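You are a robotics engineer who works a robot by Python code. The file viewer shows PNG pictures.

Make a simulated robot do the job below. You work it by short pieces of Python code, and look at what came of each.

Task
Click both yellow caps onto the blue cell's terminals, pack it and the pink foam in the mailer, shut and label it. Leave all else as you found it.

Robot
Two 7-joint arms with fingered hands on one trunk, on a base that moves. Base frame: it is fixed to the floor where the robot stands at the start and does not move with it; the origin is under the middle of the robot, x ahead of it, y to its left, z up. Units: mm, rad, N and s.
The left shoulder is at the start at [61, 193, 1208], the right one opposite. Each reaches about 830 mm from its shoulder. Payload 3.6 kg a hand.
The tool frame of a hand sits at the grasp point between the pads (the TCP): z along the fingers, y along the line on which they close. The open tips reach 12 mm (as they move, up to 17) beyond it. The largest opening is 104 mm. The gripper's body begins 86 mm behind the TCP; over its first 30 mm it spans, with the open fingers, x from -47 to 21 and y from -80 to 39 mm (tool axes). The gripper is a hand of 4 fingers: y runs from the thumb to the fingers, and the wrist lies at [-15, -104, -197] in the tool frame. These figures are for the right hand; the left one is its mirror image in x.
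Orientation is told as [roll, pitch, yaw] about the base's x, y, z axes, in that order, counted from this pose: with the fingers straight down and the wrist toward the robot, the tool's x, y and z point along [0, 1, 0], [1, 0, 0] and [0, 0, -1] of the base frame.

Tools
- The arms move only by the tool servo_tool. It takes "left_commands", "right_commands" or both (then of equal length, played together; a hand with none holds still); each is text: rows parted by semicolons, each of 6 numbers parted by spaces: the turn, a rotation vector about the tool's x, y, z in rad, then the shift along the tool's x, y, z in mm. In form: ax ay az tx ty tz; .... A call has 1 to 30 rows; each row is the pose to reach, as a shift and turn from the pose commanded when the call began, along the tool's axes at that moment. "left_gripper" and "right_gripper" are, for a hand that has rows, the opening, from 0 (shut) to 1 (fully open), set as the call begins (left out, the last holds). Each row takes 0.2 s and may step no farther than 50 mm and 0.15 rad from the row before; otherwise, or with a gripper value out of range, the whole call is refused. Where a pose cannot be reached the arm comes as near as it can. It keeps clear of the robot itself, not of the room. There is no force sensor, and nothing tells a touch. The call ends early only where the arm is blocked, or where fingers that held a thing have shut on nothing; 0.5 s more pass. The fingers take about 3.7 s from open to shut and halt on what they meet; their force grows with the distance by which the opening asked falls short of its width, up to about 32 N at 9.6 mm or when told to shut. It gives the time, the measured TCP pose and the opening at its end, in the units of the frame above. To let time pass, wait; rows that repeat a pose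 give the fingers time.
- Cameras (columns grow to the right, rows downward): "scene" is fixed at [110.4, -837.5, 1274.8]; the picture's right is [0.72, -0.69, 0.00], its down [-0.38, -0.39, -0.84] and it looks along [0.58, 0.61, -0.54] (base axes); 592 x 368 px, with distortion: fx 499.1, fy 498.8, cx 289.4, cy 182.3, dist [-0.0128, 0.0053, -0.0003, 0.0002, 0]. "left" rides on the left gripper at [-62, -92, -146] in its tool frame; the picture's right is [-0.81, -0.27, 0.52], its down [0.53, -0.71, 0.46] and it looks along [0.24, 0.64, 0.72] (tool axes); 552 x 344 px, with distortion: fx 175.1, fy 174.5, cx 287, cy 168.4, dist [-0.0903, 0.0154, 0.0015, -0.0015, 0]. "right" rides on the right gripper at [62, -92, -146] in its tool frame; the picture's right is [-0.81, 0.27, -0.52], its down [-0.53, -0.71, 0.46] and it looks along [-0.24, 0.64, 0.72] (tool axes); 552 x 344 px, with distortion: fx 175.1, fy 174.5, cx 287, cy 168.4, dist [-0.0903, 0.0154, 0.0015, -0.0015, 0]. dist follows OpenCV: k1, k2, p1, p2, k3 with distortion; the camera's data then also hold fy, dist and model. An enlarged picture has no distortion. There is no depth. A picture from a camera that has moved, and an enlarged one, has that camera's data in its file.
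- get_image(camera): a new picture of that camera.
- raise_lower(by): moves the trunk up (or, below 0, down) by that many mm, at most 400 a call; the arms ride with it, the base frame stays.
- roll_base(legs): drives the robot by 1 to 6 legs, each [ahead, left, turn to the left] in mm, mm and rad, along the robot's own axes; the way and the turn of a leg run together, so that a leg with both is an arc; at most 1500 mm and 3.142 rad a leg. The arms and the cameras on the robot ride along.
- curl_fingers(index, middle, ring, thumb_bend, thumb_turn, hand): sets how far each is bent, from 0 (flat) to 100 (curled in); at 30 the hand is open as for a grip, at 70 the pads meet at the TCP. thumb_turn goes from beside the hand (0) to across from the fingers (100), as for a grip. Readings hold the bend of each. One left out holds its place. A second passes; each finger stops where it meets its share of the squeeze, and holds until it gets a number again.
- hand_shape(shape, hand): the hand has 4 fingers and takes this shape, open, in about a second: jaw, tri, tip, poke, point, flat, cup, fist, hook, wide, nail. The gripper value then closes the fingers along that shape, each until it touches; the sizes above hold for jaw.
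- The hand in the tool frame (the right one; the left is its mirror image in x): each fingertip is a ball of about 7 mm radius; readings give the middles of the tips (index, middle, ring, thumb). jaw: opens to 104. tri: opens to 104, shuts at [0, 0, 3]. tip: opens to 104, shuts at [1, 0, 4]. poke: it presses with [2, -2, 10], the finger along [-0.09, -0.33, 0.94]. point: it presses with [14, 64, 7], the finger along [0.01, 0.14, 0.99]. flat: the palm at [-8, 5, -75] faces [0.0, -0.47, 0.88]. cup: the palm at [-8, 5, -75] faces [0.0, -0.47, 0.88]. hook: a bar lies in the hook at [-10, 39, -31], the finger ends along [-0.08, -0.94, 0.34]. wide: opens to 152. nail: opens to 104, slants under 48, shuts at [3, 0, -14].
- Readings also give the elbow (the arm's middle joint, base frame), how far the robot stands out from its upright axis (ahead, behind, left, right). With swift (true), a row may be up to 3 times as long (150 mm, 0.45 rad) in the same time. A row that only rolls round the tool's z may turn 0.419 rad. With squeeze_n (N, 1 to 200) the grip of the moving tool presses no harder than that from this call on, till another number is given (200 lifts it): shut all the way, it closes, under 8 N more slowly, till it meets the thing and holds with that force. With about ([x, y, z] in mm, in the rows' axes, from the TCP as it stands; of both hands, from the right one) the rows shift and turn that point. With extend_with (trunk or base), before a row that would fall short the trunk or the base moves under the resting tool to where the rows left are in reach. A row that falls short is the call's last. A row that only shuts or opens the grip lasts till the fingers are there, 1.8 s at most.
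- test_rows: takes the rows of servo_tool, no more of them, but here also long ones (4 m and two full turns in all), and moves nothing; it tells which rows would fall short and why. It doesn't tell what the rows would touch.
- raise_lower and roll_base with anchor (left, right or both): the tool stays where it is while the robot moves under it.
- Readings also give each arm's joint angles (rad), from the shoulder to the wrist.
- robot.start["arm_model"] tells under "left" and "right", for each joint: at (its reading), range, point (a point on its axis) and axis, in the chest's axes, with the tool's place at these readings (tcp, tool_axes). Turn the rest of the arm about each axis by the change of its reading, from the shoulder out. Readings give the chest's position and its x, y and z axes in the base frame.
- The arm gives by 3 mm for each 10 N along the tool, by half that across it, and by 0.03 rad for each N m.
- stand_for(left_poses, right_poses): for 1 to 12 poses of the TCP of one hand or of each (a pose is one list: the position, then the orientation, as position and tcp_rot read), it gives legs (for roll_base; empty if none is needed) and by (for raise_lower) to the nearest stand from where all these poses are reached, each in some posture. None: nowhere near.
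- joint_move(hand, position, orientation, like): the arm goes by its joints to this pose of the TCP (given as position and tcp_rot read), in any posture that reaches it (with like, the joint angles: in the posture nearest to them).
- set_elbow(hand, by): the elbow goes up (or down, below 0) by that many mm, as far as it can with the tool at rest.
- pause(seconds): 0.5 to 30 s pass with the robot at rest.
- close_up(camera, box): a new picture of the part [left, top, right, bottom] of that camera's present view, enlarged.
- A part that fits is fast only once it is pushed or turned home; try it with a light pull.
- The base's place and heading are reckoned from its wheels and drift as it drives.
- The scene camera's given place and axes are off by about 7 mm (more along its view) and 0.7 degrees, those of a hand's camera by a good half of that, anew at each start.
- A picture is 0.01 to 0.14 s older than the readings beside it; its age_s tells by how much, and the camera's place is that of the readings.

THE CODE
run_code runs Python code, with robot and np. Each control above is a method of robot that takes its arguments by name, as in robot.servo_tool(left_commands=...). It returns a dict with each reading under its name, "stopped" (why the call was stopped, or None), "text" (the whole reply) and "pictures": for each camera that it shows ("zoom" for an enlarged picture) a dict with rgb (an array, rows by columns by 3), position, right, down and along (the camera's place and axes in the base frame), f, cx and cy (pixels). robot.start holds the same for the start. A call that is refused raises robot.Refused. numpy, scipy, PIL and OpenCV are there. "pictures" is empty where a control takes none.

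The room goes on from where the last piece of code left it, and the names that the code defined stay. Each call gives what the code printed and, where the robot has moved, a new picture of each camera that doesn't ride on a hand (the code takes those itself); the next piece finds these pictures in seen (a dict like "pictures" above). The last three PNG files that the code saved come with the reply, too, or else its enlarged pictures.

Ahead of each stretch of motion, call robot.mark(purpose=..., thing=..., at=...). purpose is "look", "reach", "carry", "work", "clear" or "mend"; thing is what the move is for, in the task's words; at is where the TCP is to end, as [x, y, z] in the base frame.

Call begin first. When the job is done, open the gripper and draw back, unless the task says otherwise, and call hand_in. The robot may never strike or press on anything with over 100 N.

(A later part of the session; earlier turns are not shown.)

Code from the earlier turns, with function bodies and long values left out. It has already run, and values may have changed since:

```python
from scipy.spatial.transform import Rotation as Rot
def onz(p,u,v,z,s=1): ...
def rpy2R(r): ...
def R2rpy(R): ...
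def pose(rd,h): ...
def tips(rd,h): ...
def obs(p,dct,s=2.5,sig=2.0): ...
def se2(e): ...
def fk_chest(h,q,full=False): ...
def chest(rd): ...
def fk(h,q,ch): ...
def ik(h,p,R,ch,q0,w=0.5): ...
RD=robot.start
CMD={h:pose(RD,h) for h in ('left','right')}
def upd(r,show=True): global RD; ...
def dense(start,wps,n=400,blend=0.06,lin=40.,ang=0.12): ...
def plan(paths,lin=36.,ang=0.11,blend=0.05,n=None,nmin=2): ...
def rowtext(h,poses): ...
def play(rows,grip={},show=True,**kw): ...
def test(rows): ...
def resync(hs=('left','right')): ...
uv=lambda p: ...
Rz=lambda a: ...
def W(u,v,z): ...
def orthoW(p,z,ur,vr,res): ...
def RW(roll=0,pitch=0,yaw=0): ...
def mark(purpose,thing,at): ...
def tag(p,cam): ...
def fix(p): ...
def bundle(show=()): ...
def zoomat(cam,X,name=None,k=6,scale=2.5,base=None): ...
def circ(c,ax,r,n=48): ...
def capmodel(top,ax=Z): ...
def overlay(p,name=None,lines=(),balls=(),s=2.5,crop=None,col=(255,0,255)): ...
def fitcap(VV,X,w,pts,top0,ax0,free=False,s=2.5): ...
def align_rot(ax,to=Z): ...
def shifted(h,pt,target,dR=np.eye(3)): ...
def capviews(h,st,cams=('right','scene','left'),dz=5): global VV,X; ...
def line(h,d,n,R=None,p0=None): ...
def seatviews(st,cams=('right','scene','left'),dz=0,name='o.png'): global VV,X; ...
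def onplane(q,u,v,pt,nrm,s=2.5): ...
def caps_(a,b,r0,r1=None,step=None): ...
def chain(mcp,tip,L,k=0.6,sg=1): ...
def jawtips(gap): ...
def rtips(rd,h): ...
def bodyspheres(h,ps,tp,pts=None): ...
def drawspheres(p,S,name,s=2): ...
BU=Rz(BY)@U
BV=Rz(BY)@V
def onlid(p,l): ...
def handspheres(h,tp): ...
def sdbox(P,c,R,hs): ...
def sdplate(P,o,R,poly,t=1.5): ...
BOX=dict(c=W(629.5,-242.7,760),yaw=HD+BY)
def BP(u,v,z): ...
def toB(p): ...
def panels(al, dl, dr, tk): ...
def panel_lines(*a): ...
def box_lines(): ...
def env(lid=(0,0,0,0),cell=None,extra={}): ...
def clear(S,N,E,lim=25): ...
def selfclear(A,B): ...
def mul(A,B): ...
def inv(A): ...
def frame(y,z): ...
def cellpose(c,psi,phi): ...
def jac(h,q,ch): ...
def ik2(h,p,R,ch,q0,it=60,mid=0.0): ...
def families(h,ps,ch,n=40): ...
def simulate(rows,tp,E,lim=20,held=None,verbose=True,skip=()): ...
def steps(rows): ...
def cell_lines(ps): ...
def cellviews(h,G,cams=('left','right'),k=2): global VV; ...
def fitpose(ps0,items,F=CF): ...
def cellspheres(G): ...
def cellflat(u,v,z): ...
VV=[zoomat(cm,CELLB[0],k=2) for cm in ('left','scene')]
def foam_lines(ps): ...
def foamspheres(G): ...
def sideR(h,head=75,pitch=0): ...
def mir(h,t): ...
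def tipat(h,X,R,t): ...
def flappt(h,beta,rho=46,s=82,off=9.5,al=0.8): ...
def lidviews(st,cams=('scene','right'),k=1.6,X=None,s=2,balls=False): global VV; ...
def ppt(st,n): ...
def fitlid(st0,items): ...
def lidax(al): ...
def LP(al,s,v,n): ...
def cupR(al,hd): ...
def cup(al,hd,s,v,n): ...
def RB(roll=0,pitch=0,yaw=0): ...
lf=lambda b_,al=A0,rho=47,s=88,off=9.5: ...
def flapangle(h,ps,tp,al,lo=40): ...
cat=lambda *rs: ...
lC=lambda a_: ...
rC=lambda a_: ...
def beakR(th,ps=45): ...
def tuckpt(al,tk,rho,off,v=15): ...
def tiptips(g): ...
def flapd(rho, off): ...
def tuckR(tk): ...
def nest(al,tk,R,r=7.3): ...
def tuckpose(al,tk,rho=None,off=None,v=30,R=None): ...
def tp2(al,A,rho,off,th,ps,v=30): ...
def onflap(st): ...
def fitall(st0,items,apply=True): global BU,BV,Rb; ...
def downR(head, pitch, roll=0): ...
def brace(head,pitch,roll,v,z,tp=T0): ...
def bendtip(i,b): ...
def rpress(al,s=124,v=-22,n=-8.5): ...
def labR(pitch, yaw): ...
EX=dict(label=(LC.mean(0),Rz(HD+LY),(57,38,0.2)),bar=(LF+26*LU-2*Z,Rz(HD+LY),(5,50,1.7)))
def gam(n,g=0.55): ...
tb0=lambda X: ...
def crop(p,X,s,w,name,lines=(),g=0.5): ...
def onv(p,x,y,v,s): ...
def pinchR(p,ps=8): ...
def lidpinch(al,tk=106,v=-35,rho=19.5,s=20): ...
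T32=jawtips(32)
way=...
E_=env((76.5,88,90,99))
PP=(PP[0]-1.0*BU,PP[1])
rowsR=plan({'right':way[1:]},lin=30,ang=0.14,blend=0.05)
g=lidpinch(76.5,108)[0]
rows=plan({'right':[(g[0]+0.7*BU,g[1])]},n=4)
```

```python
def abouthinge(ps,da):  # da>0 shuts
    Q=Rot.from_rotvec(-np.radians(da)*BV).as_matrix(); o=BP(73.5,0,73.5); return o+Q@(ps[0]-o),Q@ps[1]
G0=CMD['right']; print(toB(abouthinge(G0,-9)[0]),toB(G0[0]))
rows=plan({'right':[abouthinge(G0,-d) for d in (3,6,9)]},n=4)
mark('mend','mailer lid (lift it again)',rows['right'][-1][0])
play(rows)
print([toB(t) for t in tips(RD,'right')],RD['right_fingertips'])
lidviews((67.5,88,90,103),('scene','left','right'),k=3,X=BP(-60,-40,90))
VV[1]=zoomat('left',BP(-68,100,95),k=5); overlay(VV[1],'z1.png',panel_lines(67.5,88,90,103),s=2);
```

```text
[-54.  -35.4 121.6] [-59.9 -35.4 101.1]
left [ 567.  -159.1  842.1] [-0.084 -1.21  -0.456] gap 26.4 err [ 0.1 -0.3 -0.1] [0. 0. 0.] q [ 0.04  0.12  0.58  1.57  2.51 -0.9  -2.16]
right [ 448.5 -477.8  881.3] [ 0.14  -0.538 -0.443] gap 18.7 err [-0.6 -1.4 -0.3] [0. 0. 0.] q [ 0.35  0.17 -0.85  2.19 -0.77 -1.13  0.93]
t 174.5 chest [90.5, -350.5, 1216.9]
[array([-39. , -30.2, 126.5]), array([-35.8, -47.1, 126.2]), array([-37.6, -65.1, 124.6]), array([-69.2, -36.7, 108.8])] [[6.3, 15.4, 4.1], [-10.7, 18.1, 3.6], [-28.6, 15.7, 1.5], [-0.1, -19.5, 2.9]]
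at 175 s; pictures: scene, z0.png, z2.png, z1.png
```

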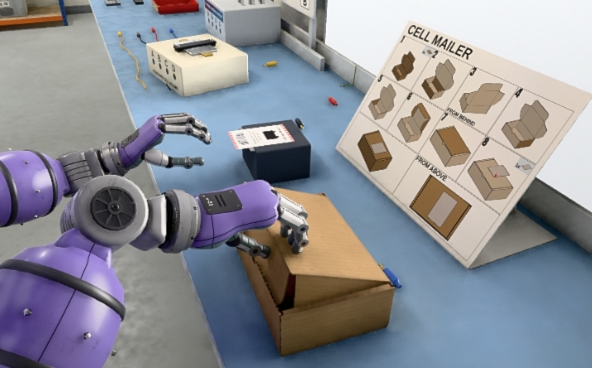

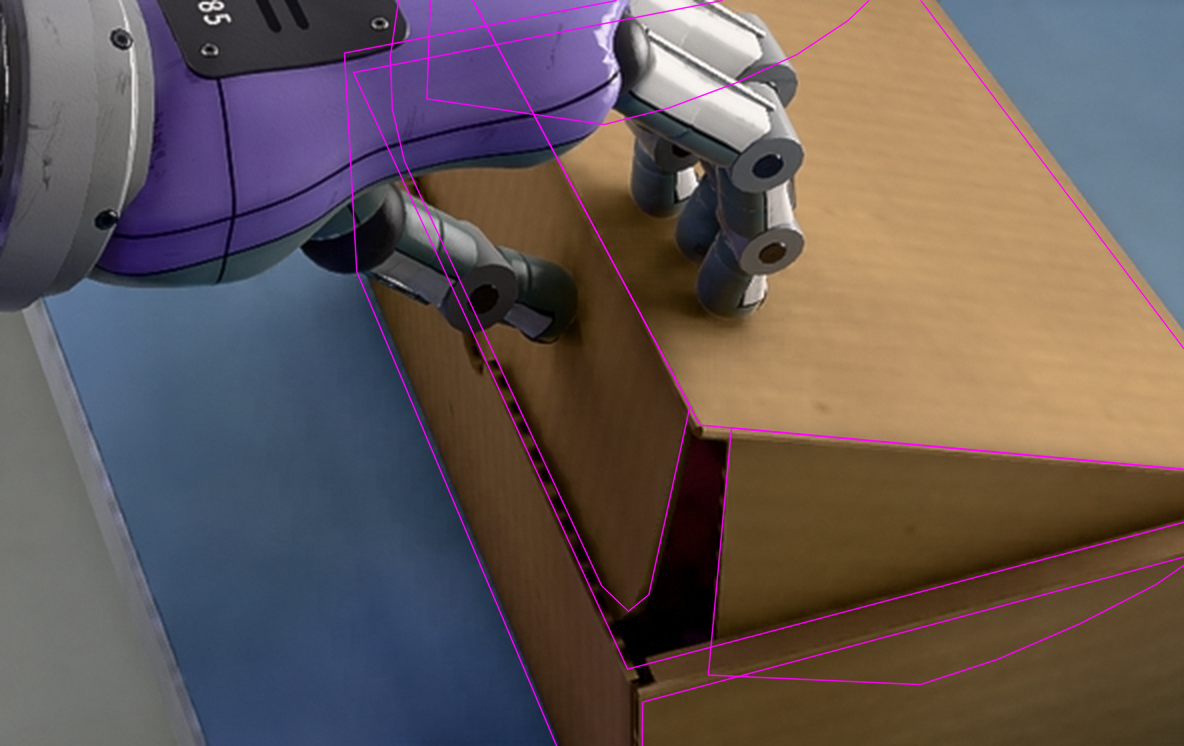

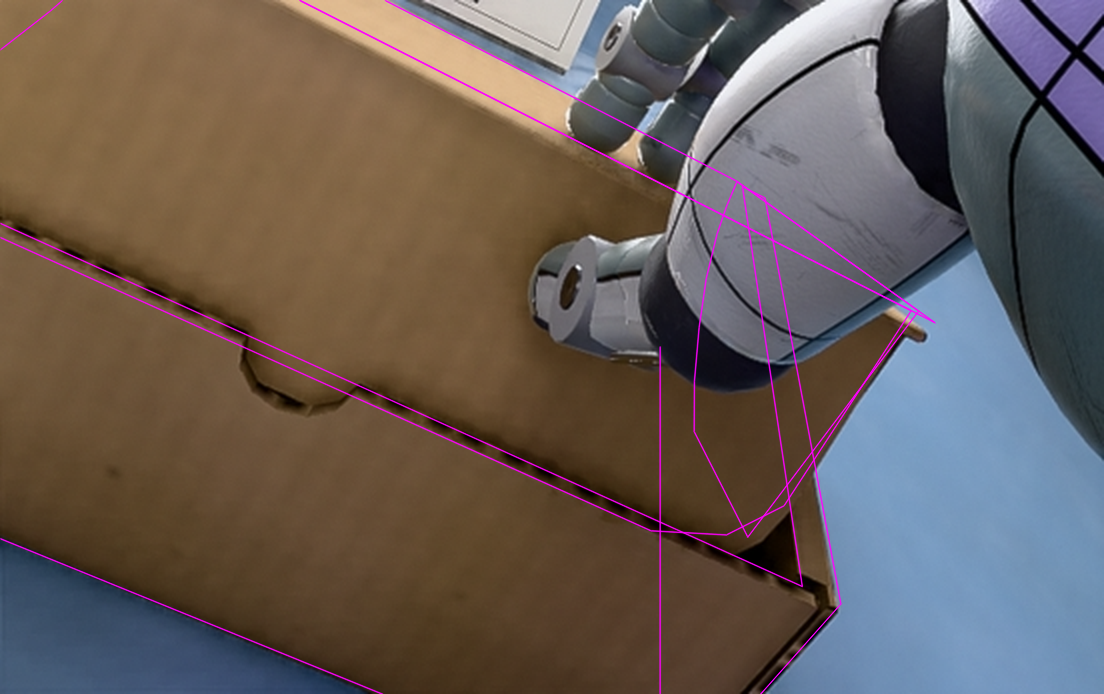

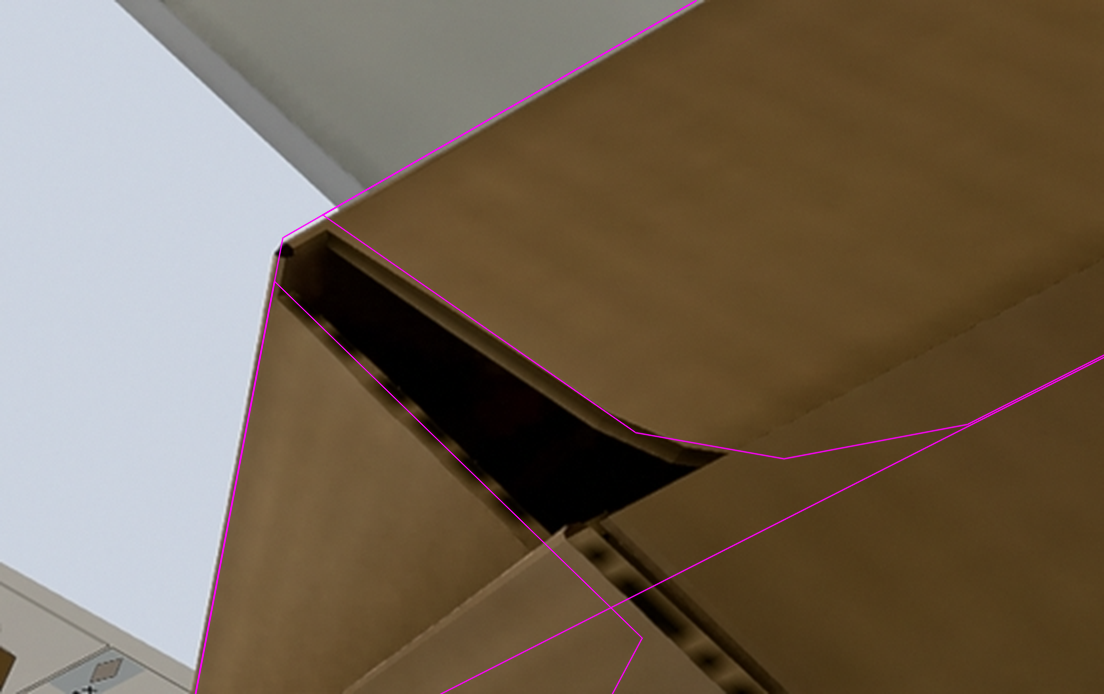

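```python
def fwdR(p,yaw=0): return labR(p,BOX['yaw']+np.radians(yaw))
TH=np.array([[6,26,4],[-11,26,4],[-27,27,0],[52,35,-42.]])
WL=tipat('left',BP(-112,58,98),fwdR(25),TH[1])
wayL=[(BP(-122,215,80),fwdR(22)),WL]
wayR=[abouthinge(G0,-d) for d in (14,19,24,30)]
rows=plan({'left':wayL,'right':wayR},lin=32,ang=0.06,blend=0.05); steps(rows)
N=len(rows['left'])
simulate(rows,{'left':TH},lambda i:env((68-21*(i+1)/N,88,90,95),extra=EX),20,skip=('r:',)); r=test(rows)
```

```text
left max step 30.0 0.03
right max step 5.7 0.042
rows 11 ik 0.0 self (88.1, 'thumbD', 'thumbP', 10) {'left': array([-0.31, -0.38,  0.11,  1.91,  2.48, -0.71, -2.74]), 'right': array([ 0.64, -0.04, -0.67,  2.19, -0.32, -1.65,  0.62])}
[]
left hand would fall short: row 7, 8, 9, 10, 11 (row 7: the arm would meet the robot's body; short by 10.0 mm and 0.0 rad; another posture of the arm reaches the last pose; with extend_with the robot looks for a place from which the rows are in reach)
left fingertips at the last pose, as now bent (base frame): [[428.0, -382.0, 854.0], [435.0, -366.0, 854.0], [439.0, -350.0, 857.0], [413.0, -368.0, 814.0]]
right fingertips at the last pose, as now bent (base frame): [[489.0, -489.0, 923.0], [484.0, -506.0, 921.0], [475.0, -520.0, 922.0], [456.0, -480.0, 918.0]]
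at 175 s; pictures: scene
```

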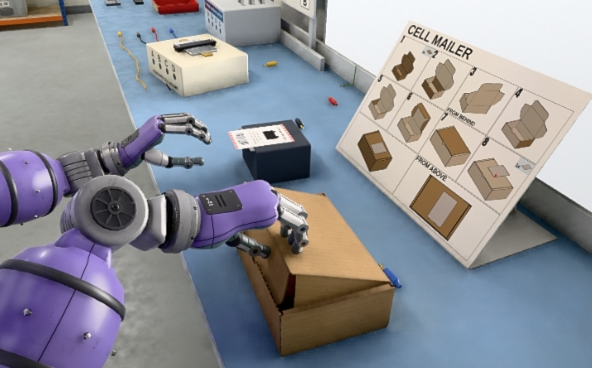

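```python
for yaw in (-20,-30):
    WL=tipat('left',BP(-108,58,98),fwdR(28,yaw),TH[1])
    wayL=[(BP(-122,215,80),fwdR(24,yaw*0.5)),WL]
    rows=plan({'left':wayL,'right':wayR},lin=32,ang=0.08,blend=0.05)
    ext={'left':rows['left']+[tipat('left',BP(*x),fwdR(28,yaw),TH[1]) for x in ((-50,50,88),(-45,48,51),(-30,48,51))],'right':rows['right']+[rows['right'][-1]]*3}
    r=test(ext)
```

```text
every row is in reach
left fingertips at the last pose, as now bent (base frame): [[493.0, -422.0, 807.0], [505.0, -410.0, 807.0], [514.0, -397.0, 810.0], [482.0, -403.0, 768.0]]
right fingertips at the last pose, as now bent (base frame): [[489.0, -489.0, 923.0], [484.0, -506.0, 921.0], [475.0, -520.0, 922.0], [456.0, -480.0, 918.0]]
every row is in reach
left fingertips at the last pose, as now bent (base frame): [[491.0, -419.0, 807.0], [505.0, -410.0, 807.0], [517.0, -398.0, 810.0], [484.0, -399.0, 768.0]]
right fingertips at the last pose, as now bent (base frame): [[489.0, -489.0, 923.0], [484.0, -506.0, 921.0], [475.0, -520.0, 922.0], [456.0, -480.0, 918.0]]
at 175 s; pictures: scene
```

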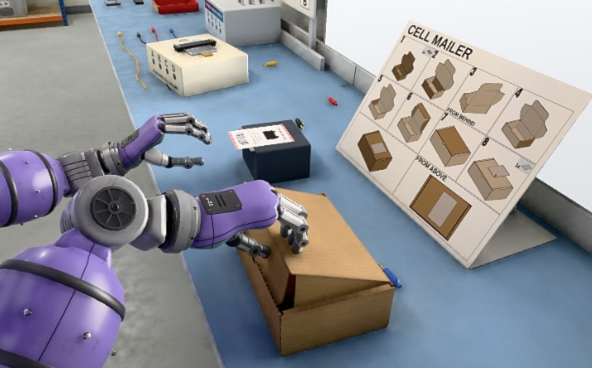

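```python
RF=fwdR(28,-24)
WL=tipat('left',BP(-120,60,96),RF,TH[1])
wayL=[(BP(-126,215,78),fwdR(24,-12)),WL]
rows=plan({'left':wayL,'right':wayR},lin=32,ang=0.08,blend=0.05)
r=test(rows)
if 'every row' in r['text']:
    mark('mend','mailer lid and pink foam',WL[0])
    r=robot.curl_fingers(thumb_turn=15,thumb_bend=30,hand='left'); upd(r,False); print(RD['left_bend'],RD['left_fingertips'])
    play(rows)
    print(RD['left_bend'],RD['left_fingertips'],[toB(t) for t in tips(RD,'left')]); print([toB(t) for t in tips(RD,'right')],RD['right_fingertips'])
    VV=[zoomat(cm,BP(-40,0,70),n,k=k) for cm,n,k in (('scene','a.png',2.5),('left','b.png',2),('right','c.png',2))]
```

```text
every row is in reach
left fingertips at the last pose, as now bent (base frame): [[416.0, -372.0, 852.0], [429.0, -360.0, 852.0], [439.0, -348.0, 855.0], [407.0, -352.0, 813.0]]
right fingertips at the last pose, as now bent (base frame): [[489.0, -489.0, 923.0], [484.0, -506.0, 921.0], [475.0, -520.0, 922.0], [456.0, -480.0, 918.0]]
[58.0, 58.0, 58.0, 30.0, 58.0] [[-6.3, 21.8, 4.3], [11.7, 21.7, 3.7], [27.1, 23.2, 0.0], [-59.3, -57.7, -13.0]]
left [ 411.5 -358.5  834.5] [-0.001 -1.081 -0.863] gap 116.0 err [-0.3 -1.5 -0.4] [ 0.001  0.001 -0.002] q [-0.27  0.    0.13  1.95  2.3  -0.74 -2.26]
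right [ 471.3 -487.7  924. ] [ 0.14  -0.174 -0.442] gap 18.2 err [-1.  -0.3 -0.1] [-0.001 -0.002  0.001] q [ 0.78  0.13 -0.8   2.2  -0.19 -1.7   0.85]
t 178.3 chest [90.3, -350.3, 1217.5]
[58.0, 58.0, 58.0, 34.0, 15.0] [[-6.3, 21.8, 4.3], [11.7, 21.7, 3.7], [27.1, 23.2, 0.0], [-102.5, -38.8, -60.3]] [array([-128.2,   43.4,   91.7]), array([-121.4,   60.1,   91.9]), array([-117.4,   75.2,   95. ]), array([-245.6,   -9.5,   68.7])]
[array([-13.3, -29.3, 163.5]), array([-11.6, -45.9, 161.4]), array([-12.6, -64.3, 161.3]), array([-47.8, -35.9, 157.8])] [[6.3, 15.4, 4.1], [-10.4, 16.7, 4.2], [-28.6, 15.7, 1.5], [-0.1, -19.5, 2.9]]
at 178 s; pictures: scene, a.png, b.png, c.png
```

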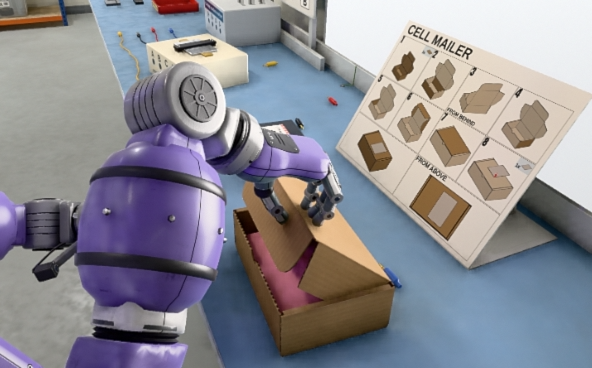

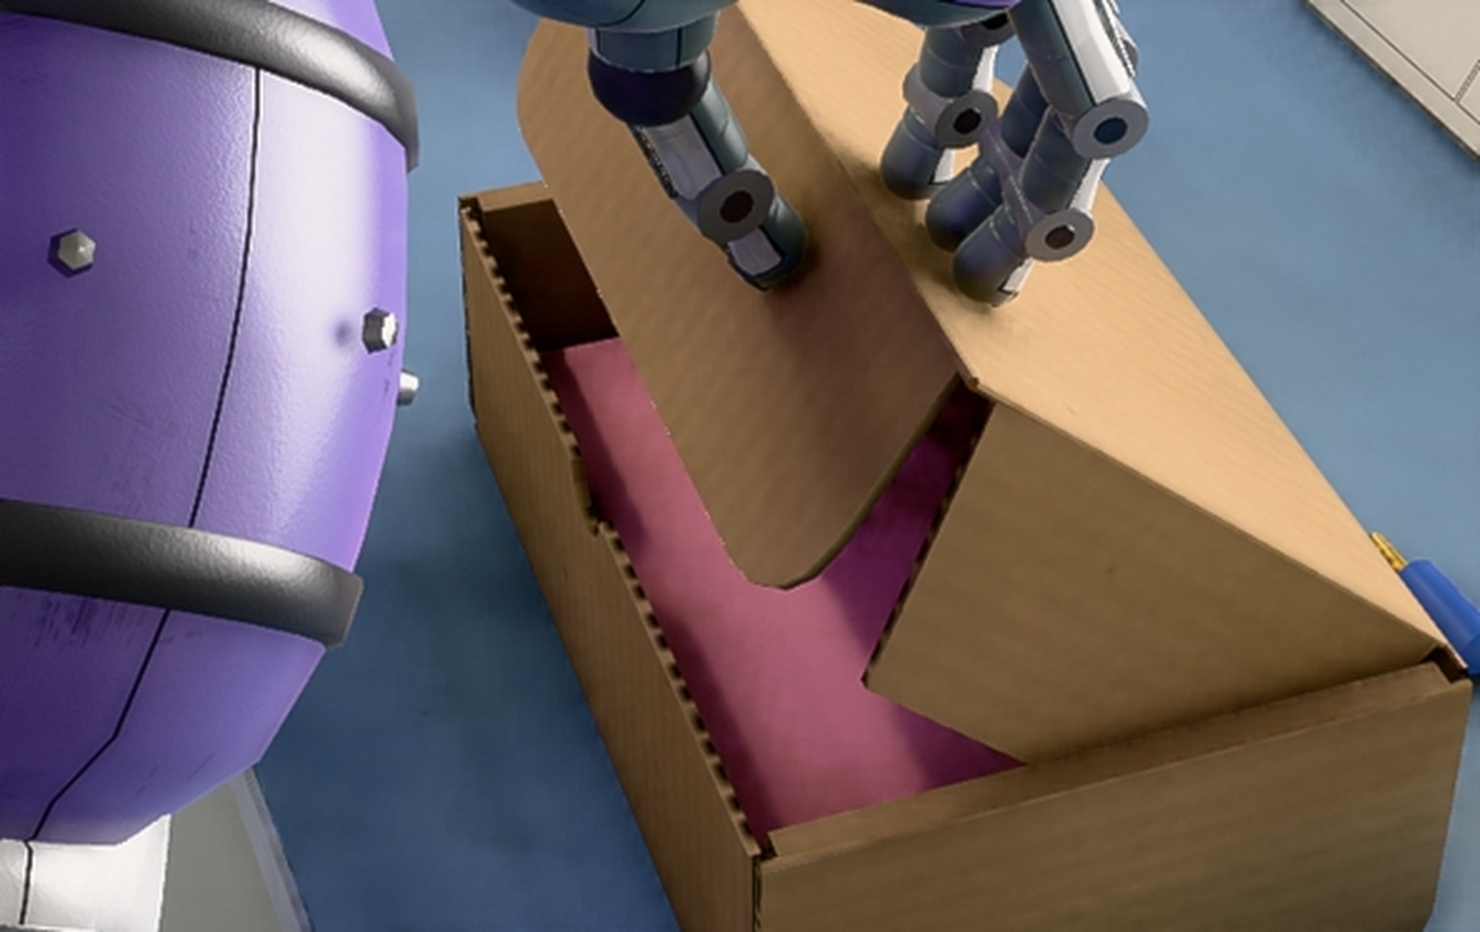

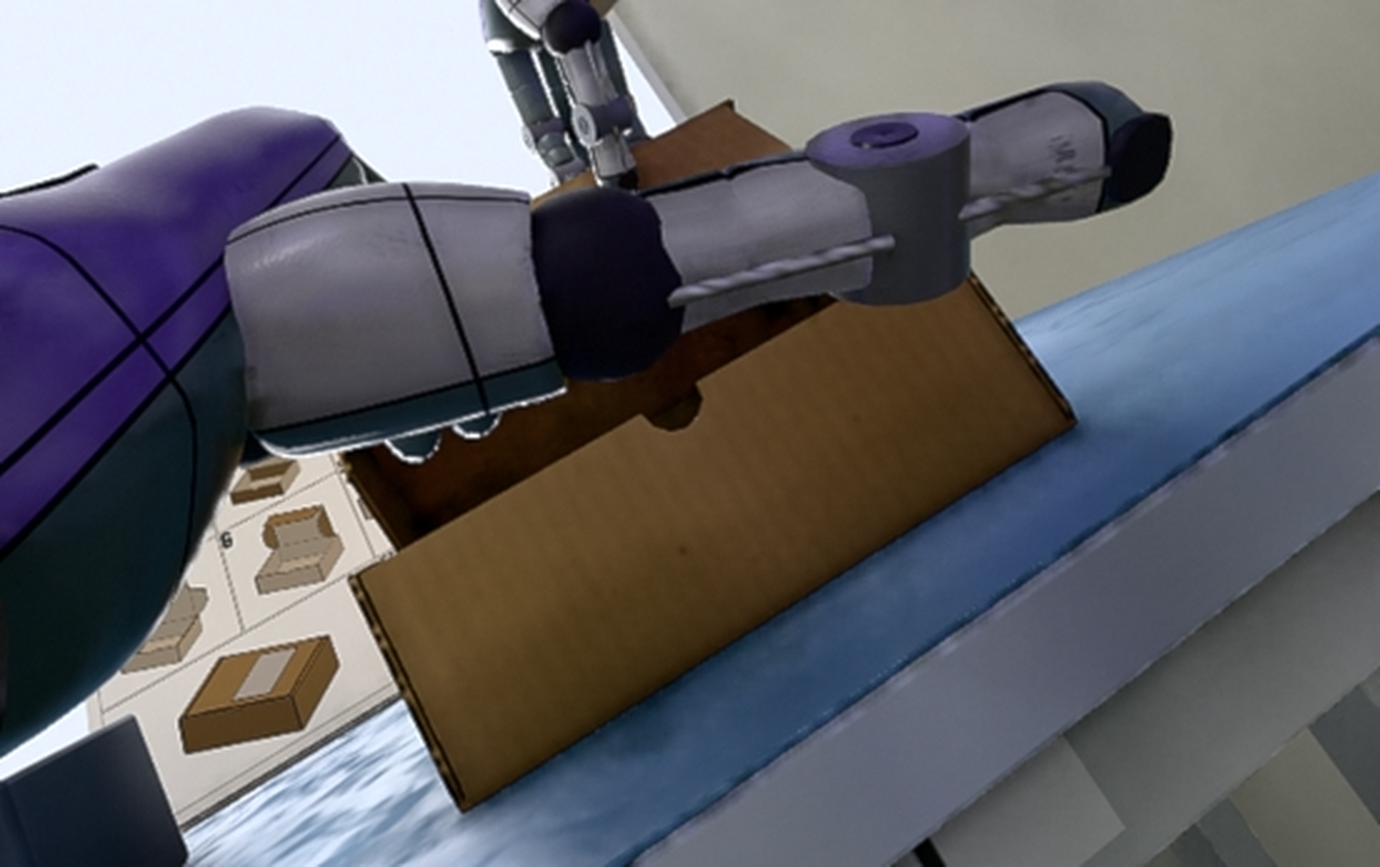

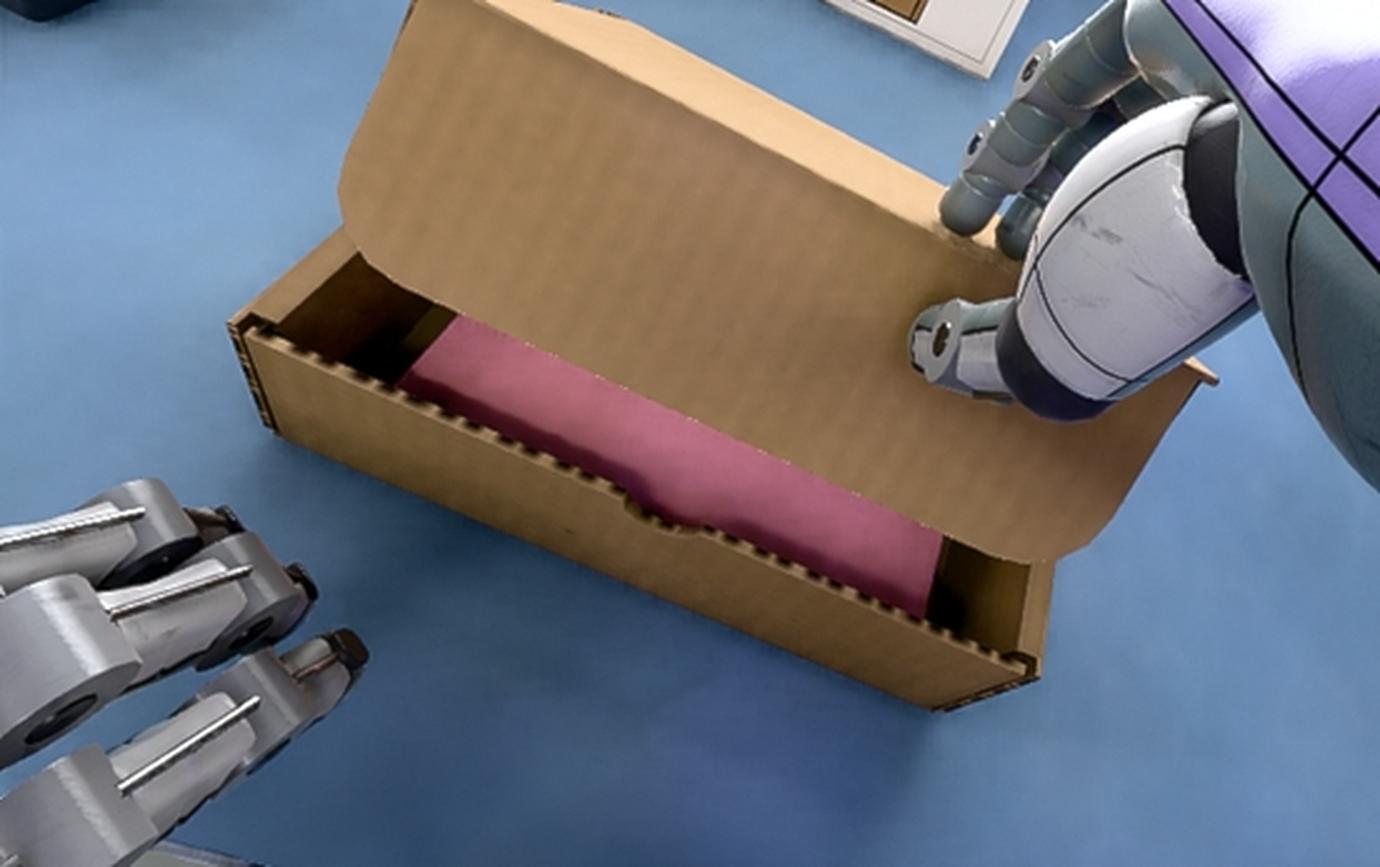

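```python
st=fitall(np.array([47,88,90,99.]),[(VV[0],2.5,{'lidTR':(973,382),'tip1':(600,290),'tip2':(720,540),'dR':(866,684),(-75,-115,72):(762,868),(-75,115,72):(460,198),(75,-115,72):(1468,680)}),(VV[2],2.5,{'lidTR':(1214,379),'tip1':(500,333),'tip2':(900,512),(-75,-115,72):(1040,676),(-75,115,72):(227,323),(-75,115,0):(277,433),(-75,-115,0):(947,711)})])
onflap(st)
q=fix(VV[2]); print(toB(q['position']))
for n,(x,y) in dict(l1=(459,316),l2=(398,382),r1=(943,536),r2=(925,612)).items(): print(n,toB(onz(q,x,y,804,2.5)))
a=zoomat('right',BP(-70,0,62),'a.png',k=6); gam('a.png')
b=zoomat('scene',BP(-70,0,62),'b.png',k=6); gam('b.png')
c=zoomat('scene',BP(-40,-100,135),'c.png',k=6); gam('c.png')
```

```text
box shift [1.3 0.8] yaw deg -0.1 state [48.2 88.  87.4 99.2] max res 2.1
i [-129.6   42.5   91.7] rho,off 117.2 38.8
m [-122.8   59.2   91.9] rho,off 113.3 33.2
r [-118.9   74.3   95. ] rho,off 108.6 31.5
t [-246.9  -10.6   68.7] rho,off 199.7 125.2
crease [-33.8  -0.  169.5] tip [-68.8  -0.  114.8]
[-150.1    5.4  304.6]
l1 [-40.2  82.7  44. ]
l2 [-63.3  83.1  44. ]
r1 [-41.1 -85.9  44. ]
r2 [-64.1 -85.9  44. ]
at 178 s; pictures: a.png, b.png, c.png
```

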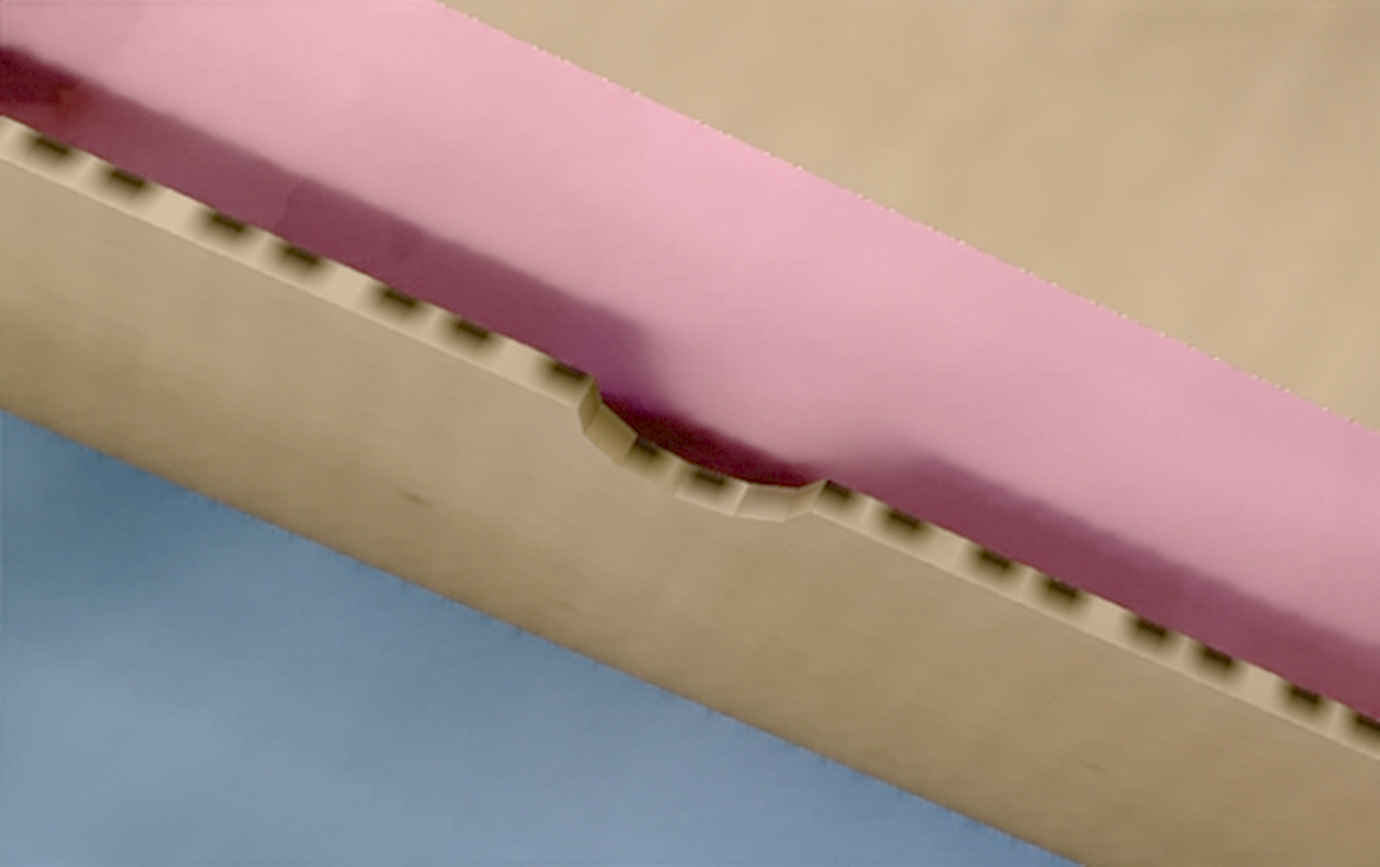

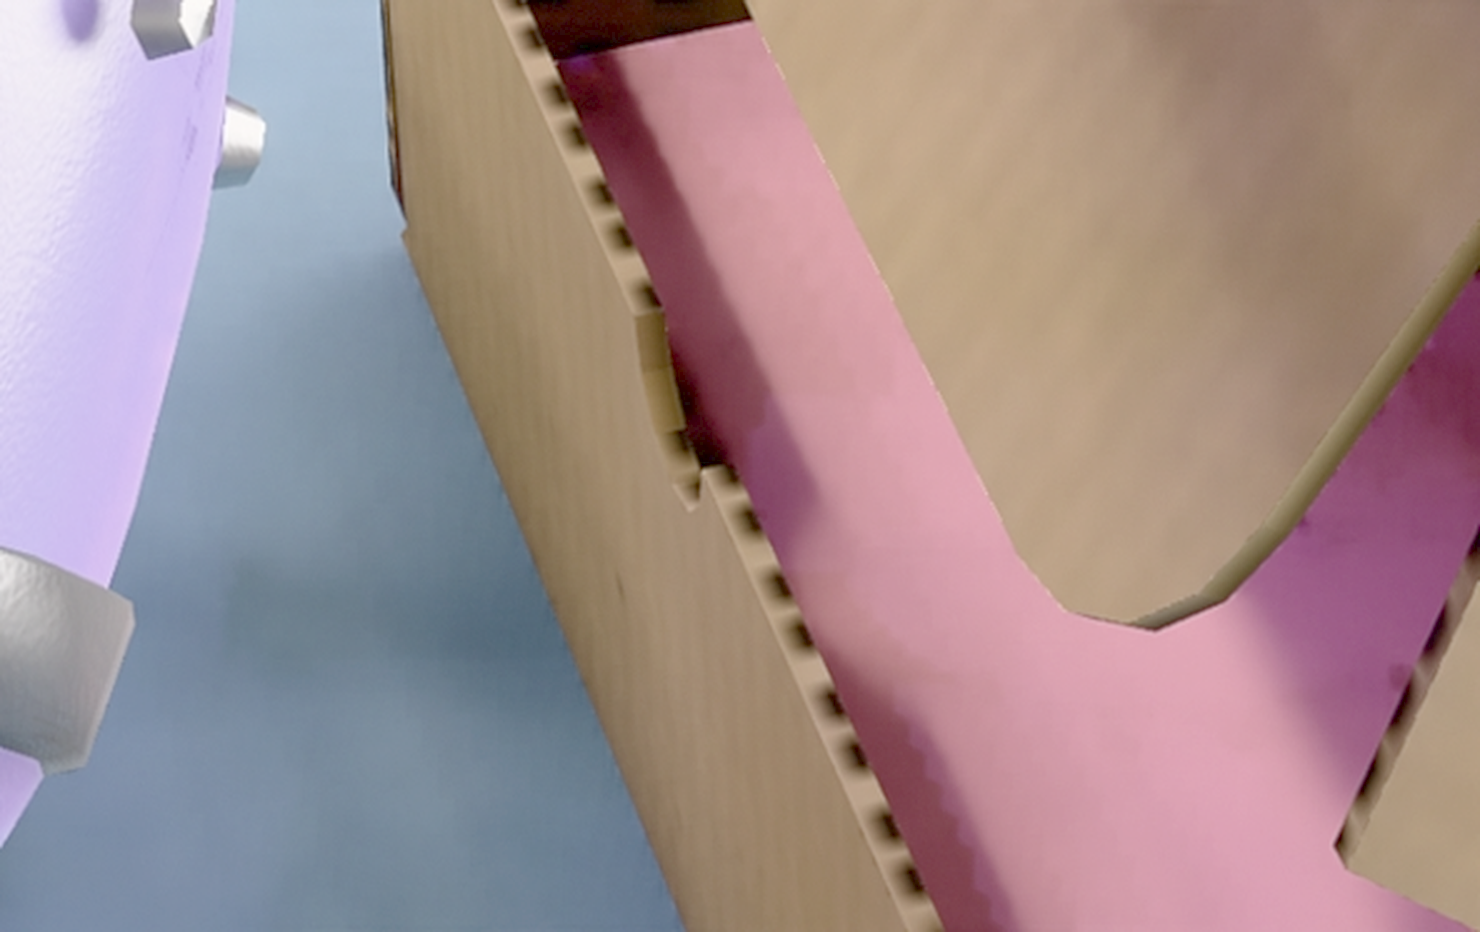

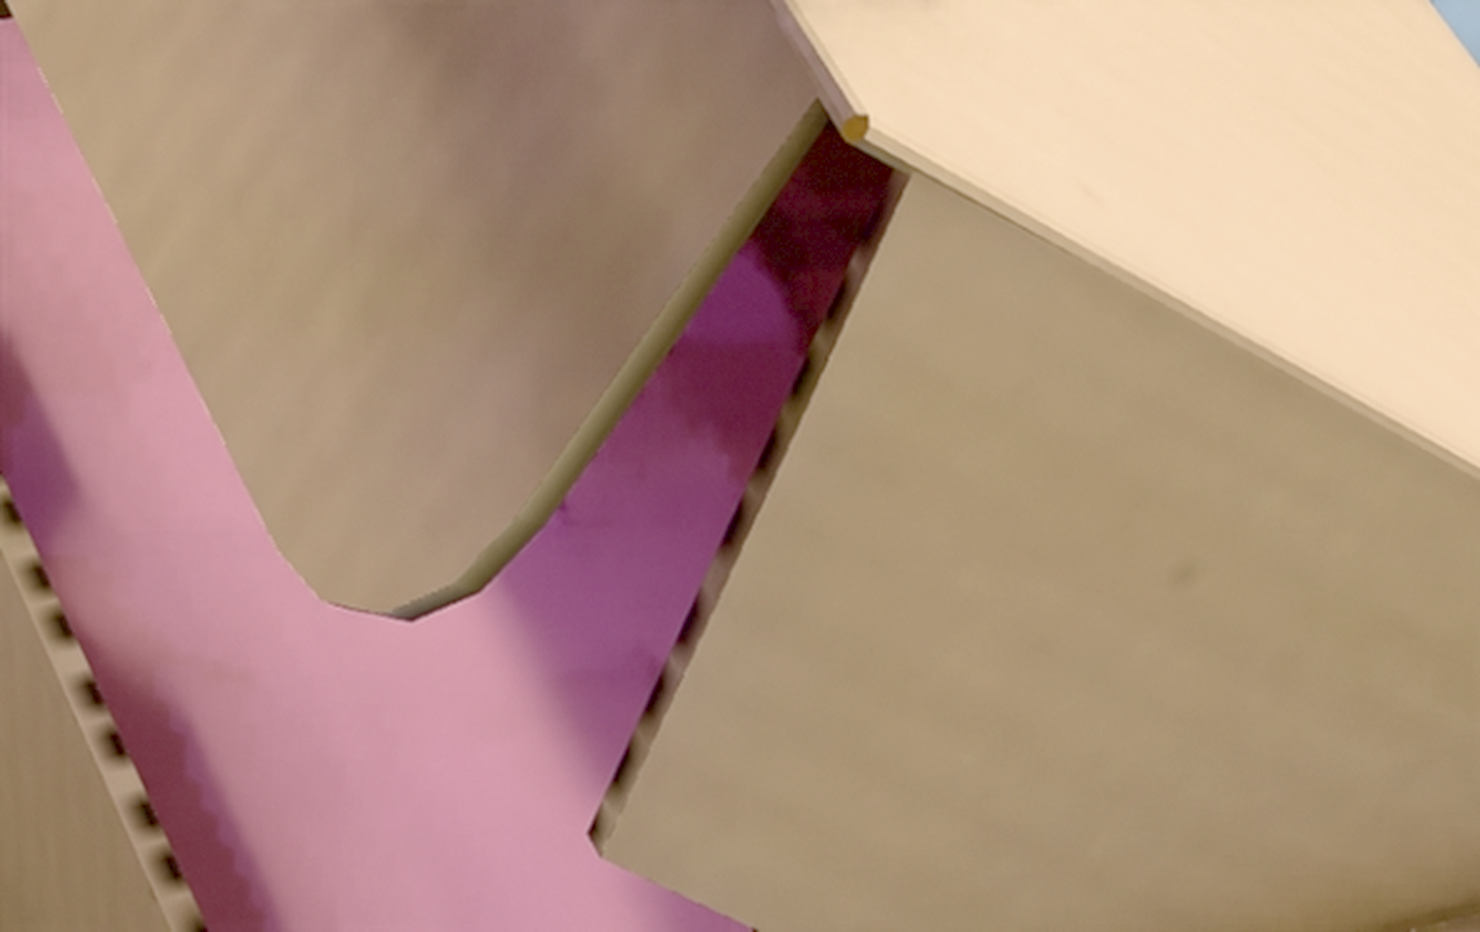

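```python
print('foam edge',toB(onz(fix(a),710,440,804,2.5)),'wall in',toB(onz(fix(a),900,512,832,2.5)))
TH=rtips(RD,'left')
def lf(u,v,z,p,yaw=-24): return tipat('left',BP(u,v,z),fwdR(p,yaw),TH[1])
wayIn=[lf(-75,40,86,24),lf(-54,30,81,25),lf(-40,26,64,33),lf(-34,25,53,37)]
rowsIn=plan({'left':wayIn},lin=20,ang=0.08,blend=0.03)
rowsDrag={'left':[lf(-34,25,49.5,37),lf(-32,25,48.5,37),lf(-28,25,48.5,37),lf(-24,25,48.5,37),lf(-21.5,25,48.5,37)]}
rows=cat(rowsIn,rowsDrag); steps(rows)
E_=env(tuple(st))
simulate(rows,{},E_,14); r=test(rows)
```

```text
foam edge [-66.6  -0.8  44. ] wall in [-74.9 -17.8  72. ]
left max step 18.1 0.072
rows 14 ik 0.1 self (68.2, 'indexP', 'thumbD', 6) {'left': array([ 0.04, -0.02,  0.02,  1.78,  1.89, -0.51, -1.95])}
[(-8.1, 'l:tuck/ringP', 5), (-7.6, 'l:tuck/ringM', 5), (-7.2, 'l:tuck/middleP', 5), (-6.7, 'l:tuck/middleM', 5), (3.1, 'l:tuck/ringD', 3), (3.8, 'l:tuck/palm', 13), (4.6, 'l:front/indexM', 9), (4.6, 'l:front/indexP', 10), (5.2, 'l:front/indexD', 4), (6.1, 'l:front/middleD', 3), (6.8, 'l:tuck/middleD', 3), (7.3, 'l:tuck/indexP', 5), (7.6, 'l:tuck/indexM', 5), (9.3, 'l:front/ringD', 3), (11.7, 'l:tuck/indexD', 4), (12.7, 'l:front/thumbM', 13), (13.5, 'l:front/palm', 13)]
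every row is in reach
left fingertips at the last pose, as now bent (base frame): [[493.0, -447.0, 809.0], [506.0, -436.0, 809.0], [516.0, -424.0, 812.0], [363.0, -443.0, 798.0]]
at 178 s; pictures: scene
```

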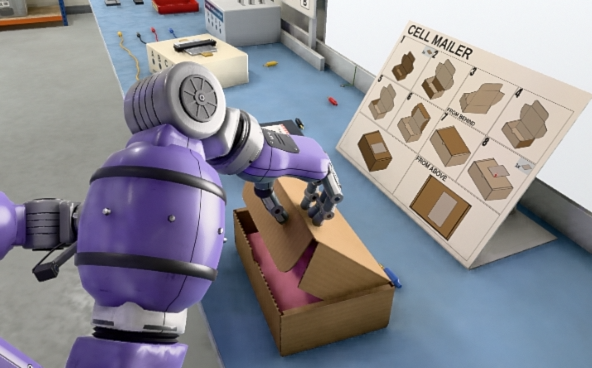

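```python
E2={k:E_[k] for k in ('front','tuck','table','dustL','wallL')}
def cl(ps):
    S,N=bodyspheres('left',ps,TH); m=np.array(['thumb' not in n for n in N]); c=clear(S[m],N[m],E2,40); return c[0] if c else (40,'')
for u in (-85,-75,-65,-58,-52,-46,-40,-34):
    out=[]
    for p in (8,16,24,32,38):
        b=max(((cl(lf(u,30,z,p))[0],z) for z in range(50,92,2))); out.append((p,)+b)
    print(u,out)
```

```text
-85 [(8, 13.3, 90), (16, 13.0, 90), (24, 10.9, 88), (32, 8.9, 86), (38, 7.8, 84)]
-75 [(8, 8.0, 88), (16, 6.4, 86), (24, 4.7, 84), (32, 2.7, 82), (38, 0.7, 80)]
-65 [(8, 4.7, 84), (16, 2.6, 82), (24, 0.6, 80), (32, -2.2, 78), (38, -5.0, 76)]
-58 [(8, 4.2, 82), (16, 2.1, 78), (24, -0.6, 74), (32, -3.5, 70), (38, -4.4, 64)]
-52 [(8, 4.8, 78), (16, 2.2, 74), (24, -0.1, 68), (32, -1.1, 64), (38, -1.9, 60)]
-46 [(8, 0.4, 78), (16, 2.4, 70), (24, 1.1, 66), (32, 0.6, 60), (38, 0.0, 56)]
-40 [(8, -5.5, 82), (16, 4.1, 68), (24, 2.7, 62), (32, 2.1, 58), (38, 2.0, 52)]
-34 [(8, -8.1, 86), (16, 0.8, 70), (24, 4.6, 60), (32, 4.6, 54), (38, 2.0, 50)]
at 178 s; pictures: none, as the robot has not moved
```

```python
st2=(44.2,88,88,99.2); E_=env(st2); E2={k:E_[k] for k in ('front','tuck','table','dustL','wallL')}
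wayIn=[lf(-85,42,90,22),lf(-65,33,85,20),lf(-52,29,76,21),lf(-40,26,63,29),lf(-34,25,54,36)]
rowsIn=plan({'left':wayIn},lin=18,ang=0.08,blend=0.02)
N=len(rowsIn['left']); rowsIn['right']=[abouthinge(G0,-30-4*min(1,(i+1)/3)) for i in range(N)]
rowsDrag['right']=[rowsIn['right'][-1]]*5
rows=cat(rowsIn,rowsDrag); steps(rows)
cc=[cl(ps)[0] for ps in rows['left']]; print(cc)
r=test(rows)
if min(cc)>2.5 and 'every row' in r['text']:
    mark('mend','pink foam (slide it back from the front wall)',rows['left'][-1][0])
    play(rows)
    print([toB(t) for t in tips(RD,'left')],RD['left_fingertips'])
    VV=[zoomat(cm,BP(-50,0,70),n,k=k) for cm,n,k in (('scene','a.png',3),('right','c.png',2.3))]
```

```text
left max step 17.8 0.079
right max step 3.8 0.023
[38.4, 28.9, 17.8, 8.7, 3.8, 5.2, 5.3, 5.8, 6.5, 7.0, 4.6, 4.6, 6.4, 8.2, 9.2]
every row is in reach
left fingertips at the last pose, as now bent (base frame): [[493.0, -447.0, 809.0], [506.0, -436.0, 809.0], [516.0, -424.0, 812.0], [363.0, -443.0, 798.0]]
right fingertips at the last pose, as now bent (base frame): [[495.0, -492.0, 930.0], [489.0, -508.0, 927.0], [481.0, -523.0, 928.0], [461.0, -483.0, 926.0]]
left [ 486.3 -430.5  796.1] [-0.003 -0.927 -0.862] gap 116.4 err [-0.3  0.5  2.7] [-0.003  0.    -0.001] q [ 0.05  0.17 -0.15  1.78  2.27 -0.33 -2.19]
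right [ 476.3 -491.8  931.9] [ 0.142 -0.101 -0.442] gap 20.0 err [-2.1 -1.4  0.2] [0.002 0.    0.002] q [ 0.83  0.09 -0.74  2.16 -0.11 -1.78  0.81]
t 181.8 chest [90.1, -350.2, 1217.1]
[array([-28.4,   8. ,  51.8]), array([-21.5,  23.9,  52.4]), array([-17.6,  40.2,  54.6]), array([-148.4,  -43.3,   41.4])] [[-6.7, 22.9, 4.3], [10.6, 23.3, 3.8], [27.1, 23.2, 0.0], [-102.5, -38.8, -60.3]]
at 182 s; pictures: scene, a.png, c.png
```

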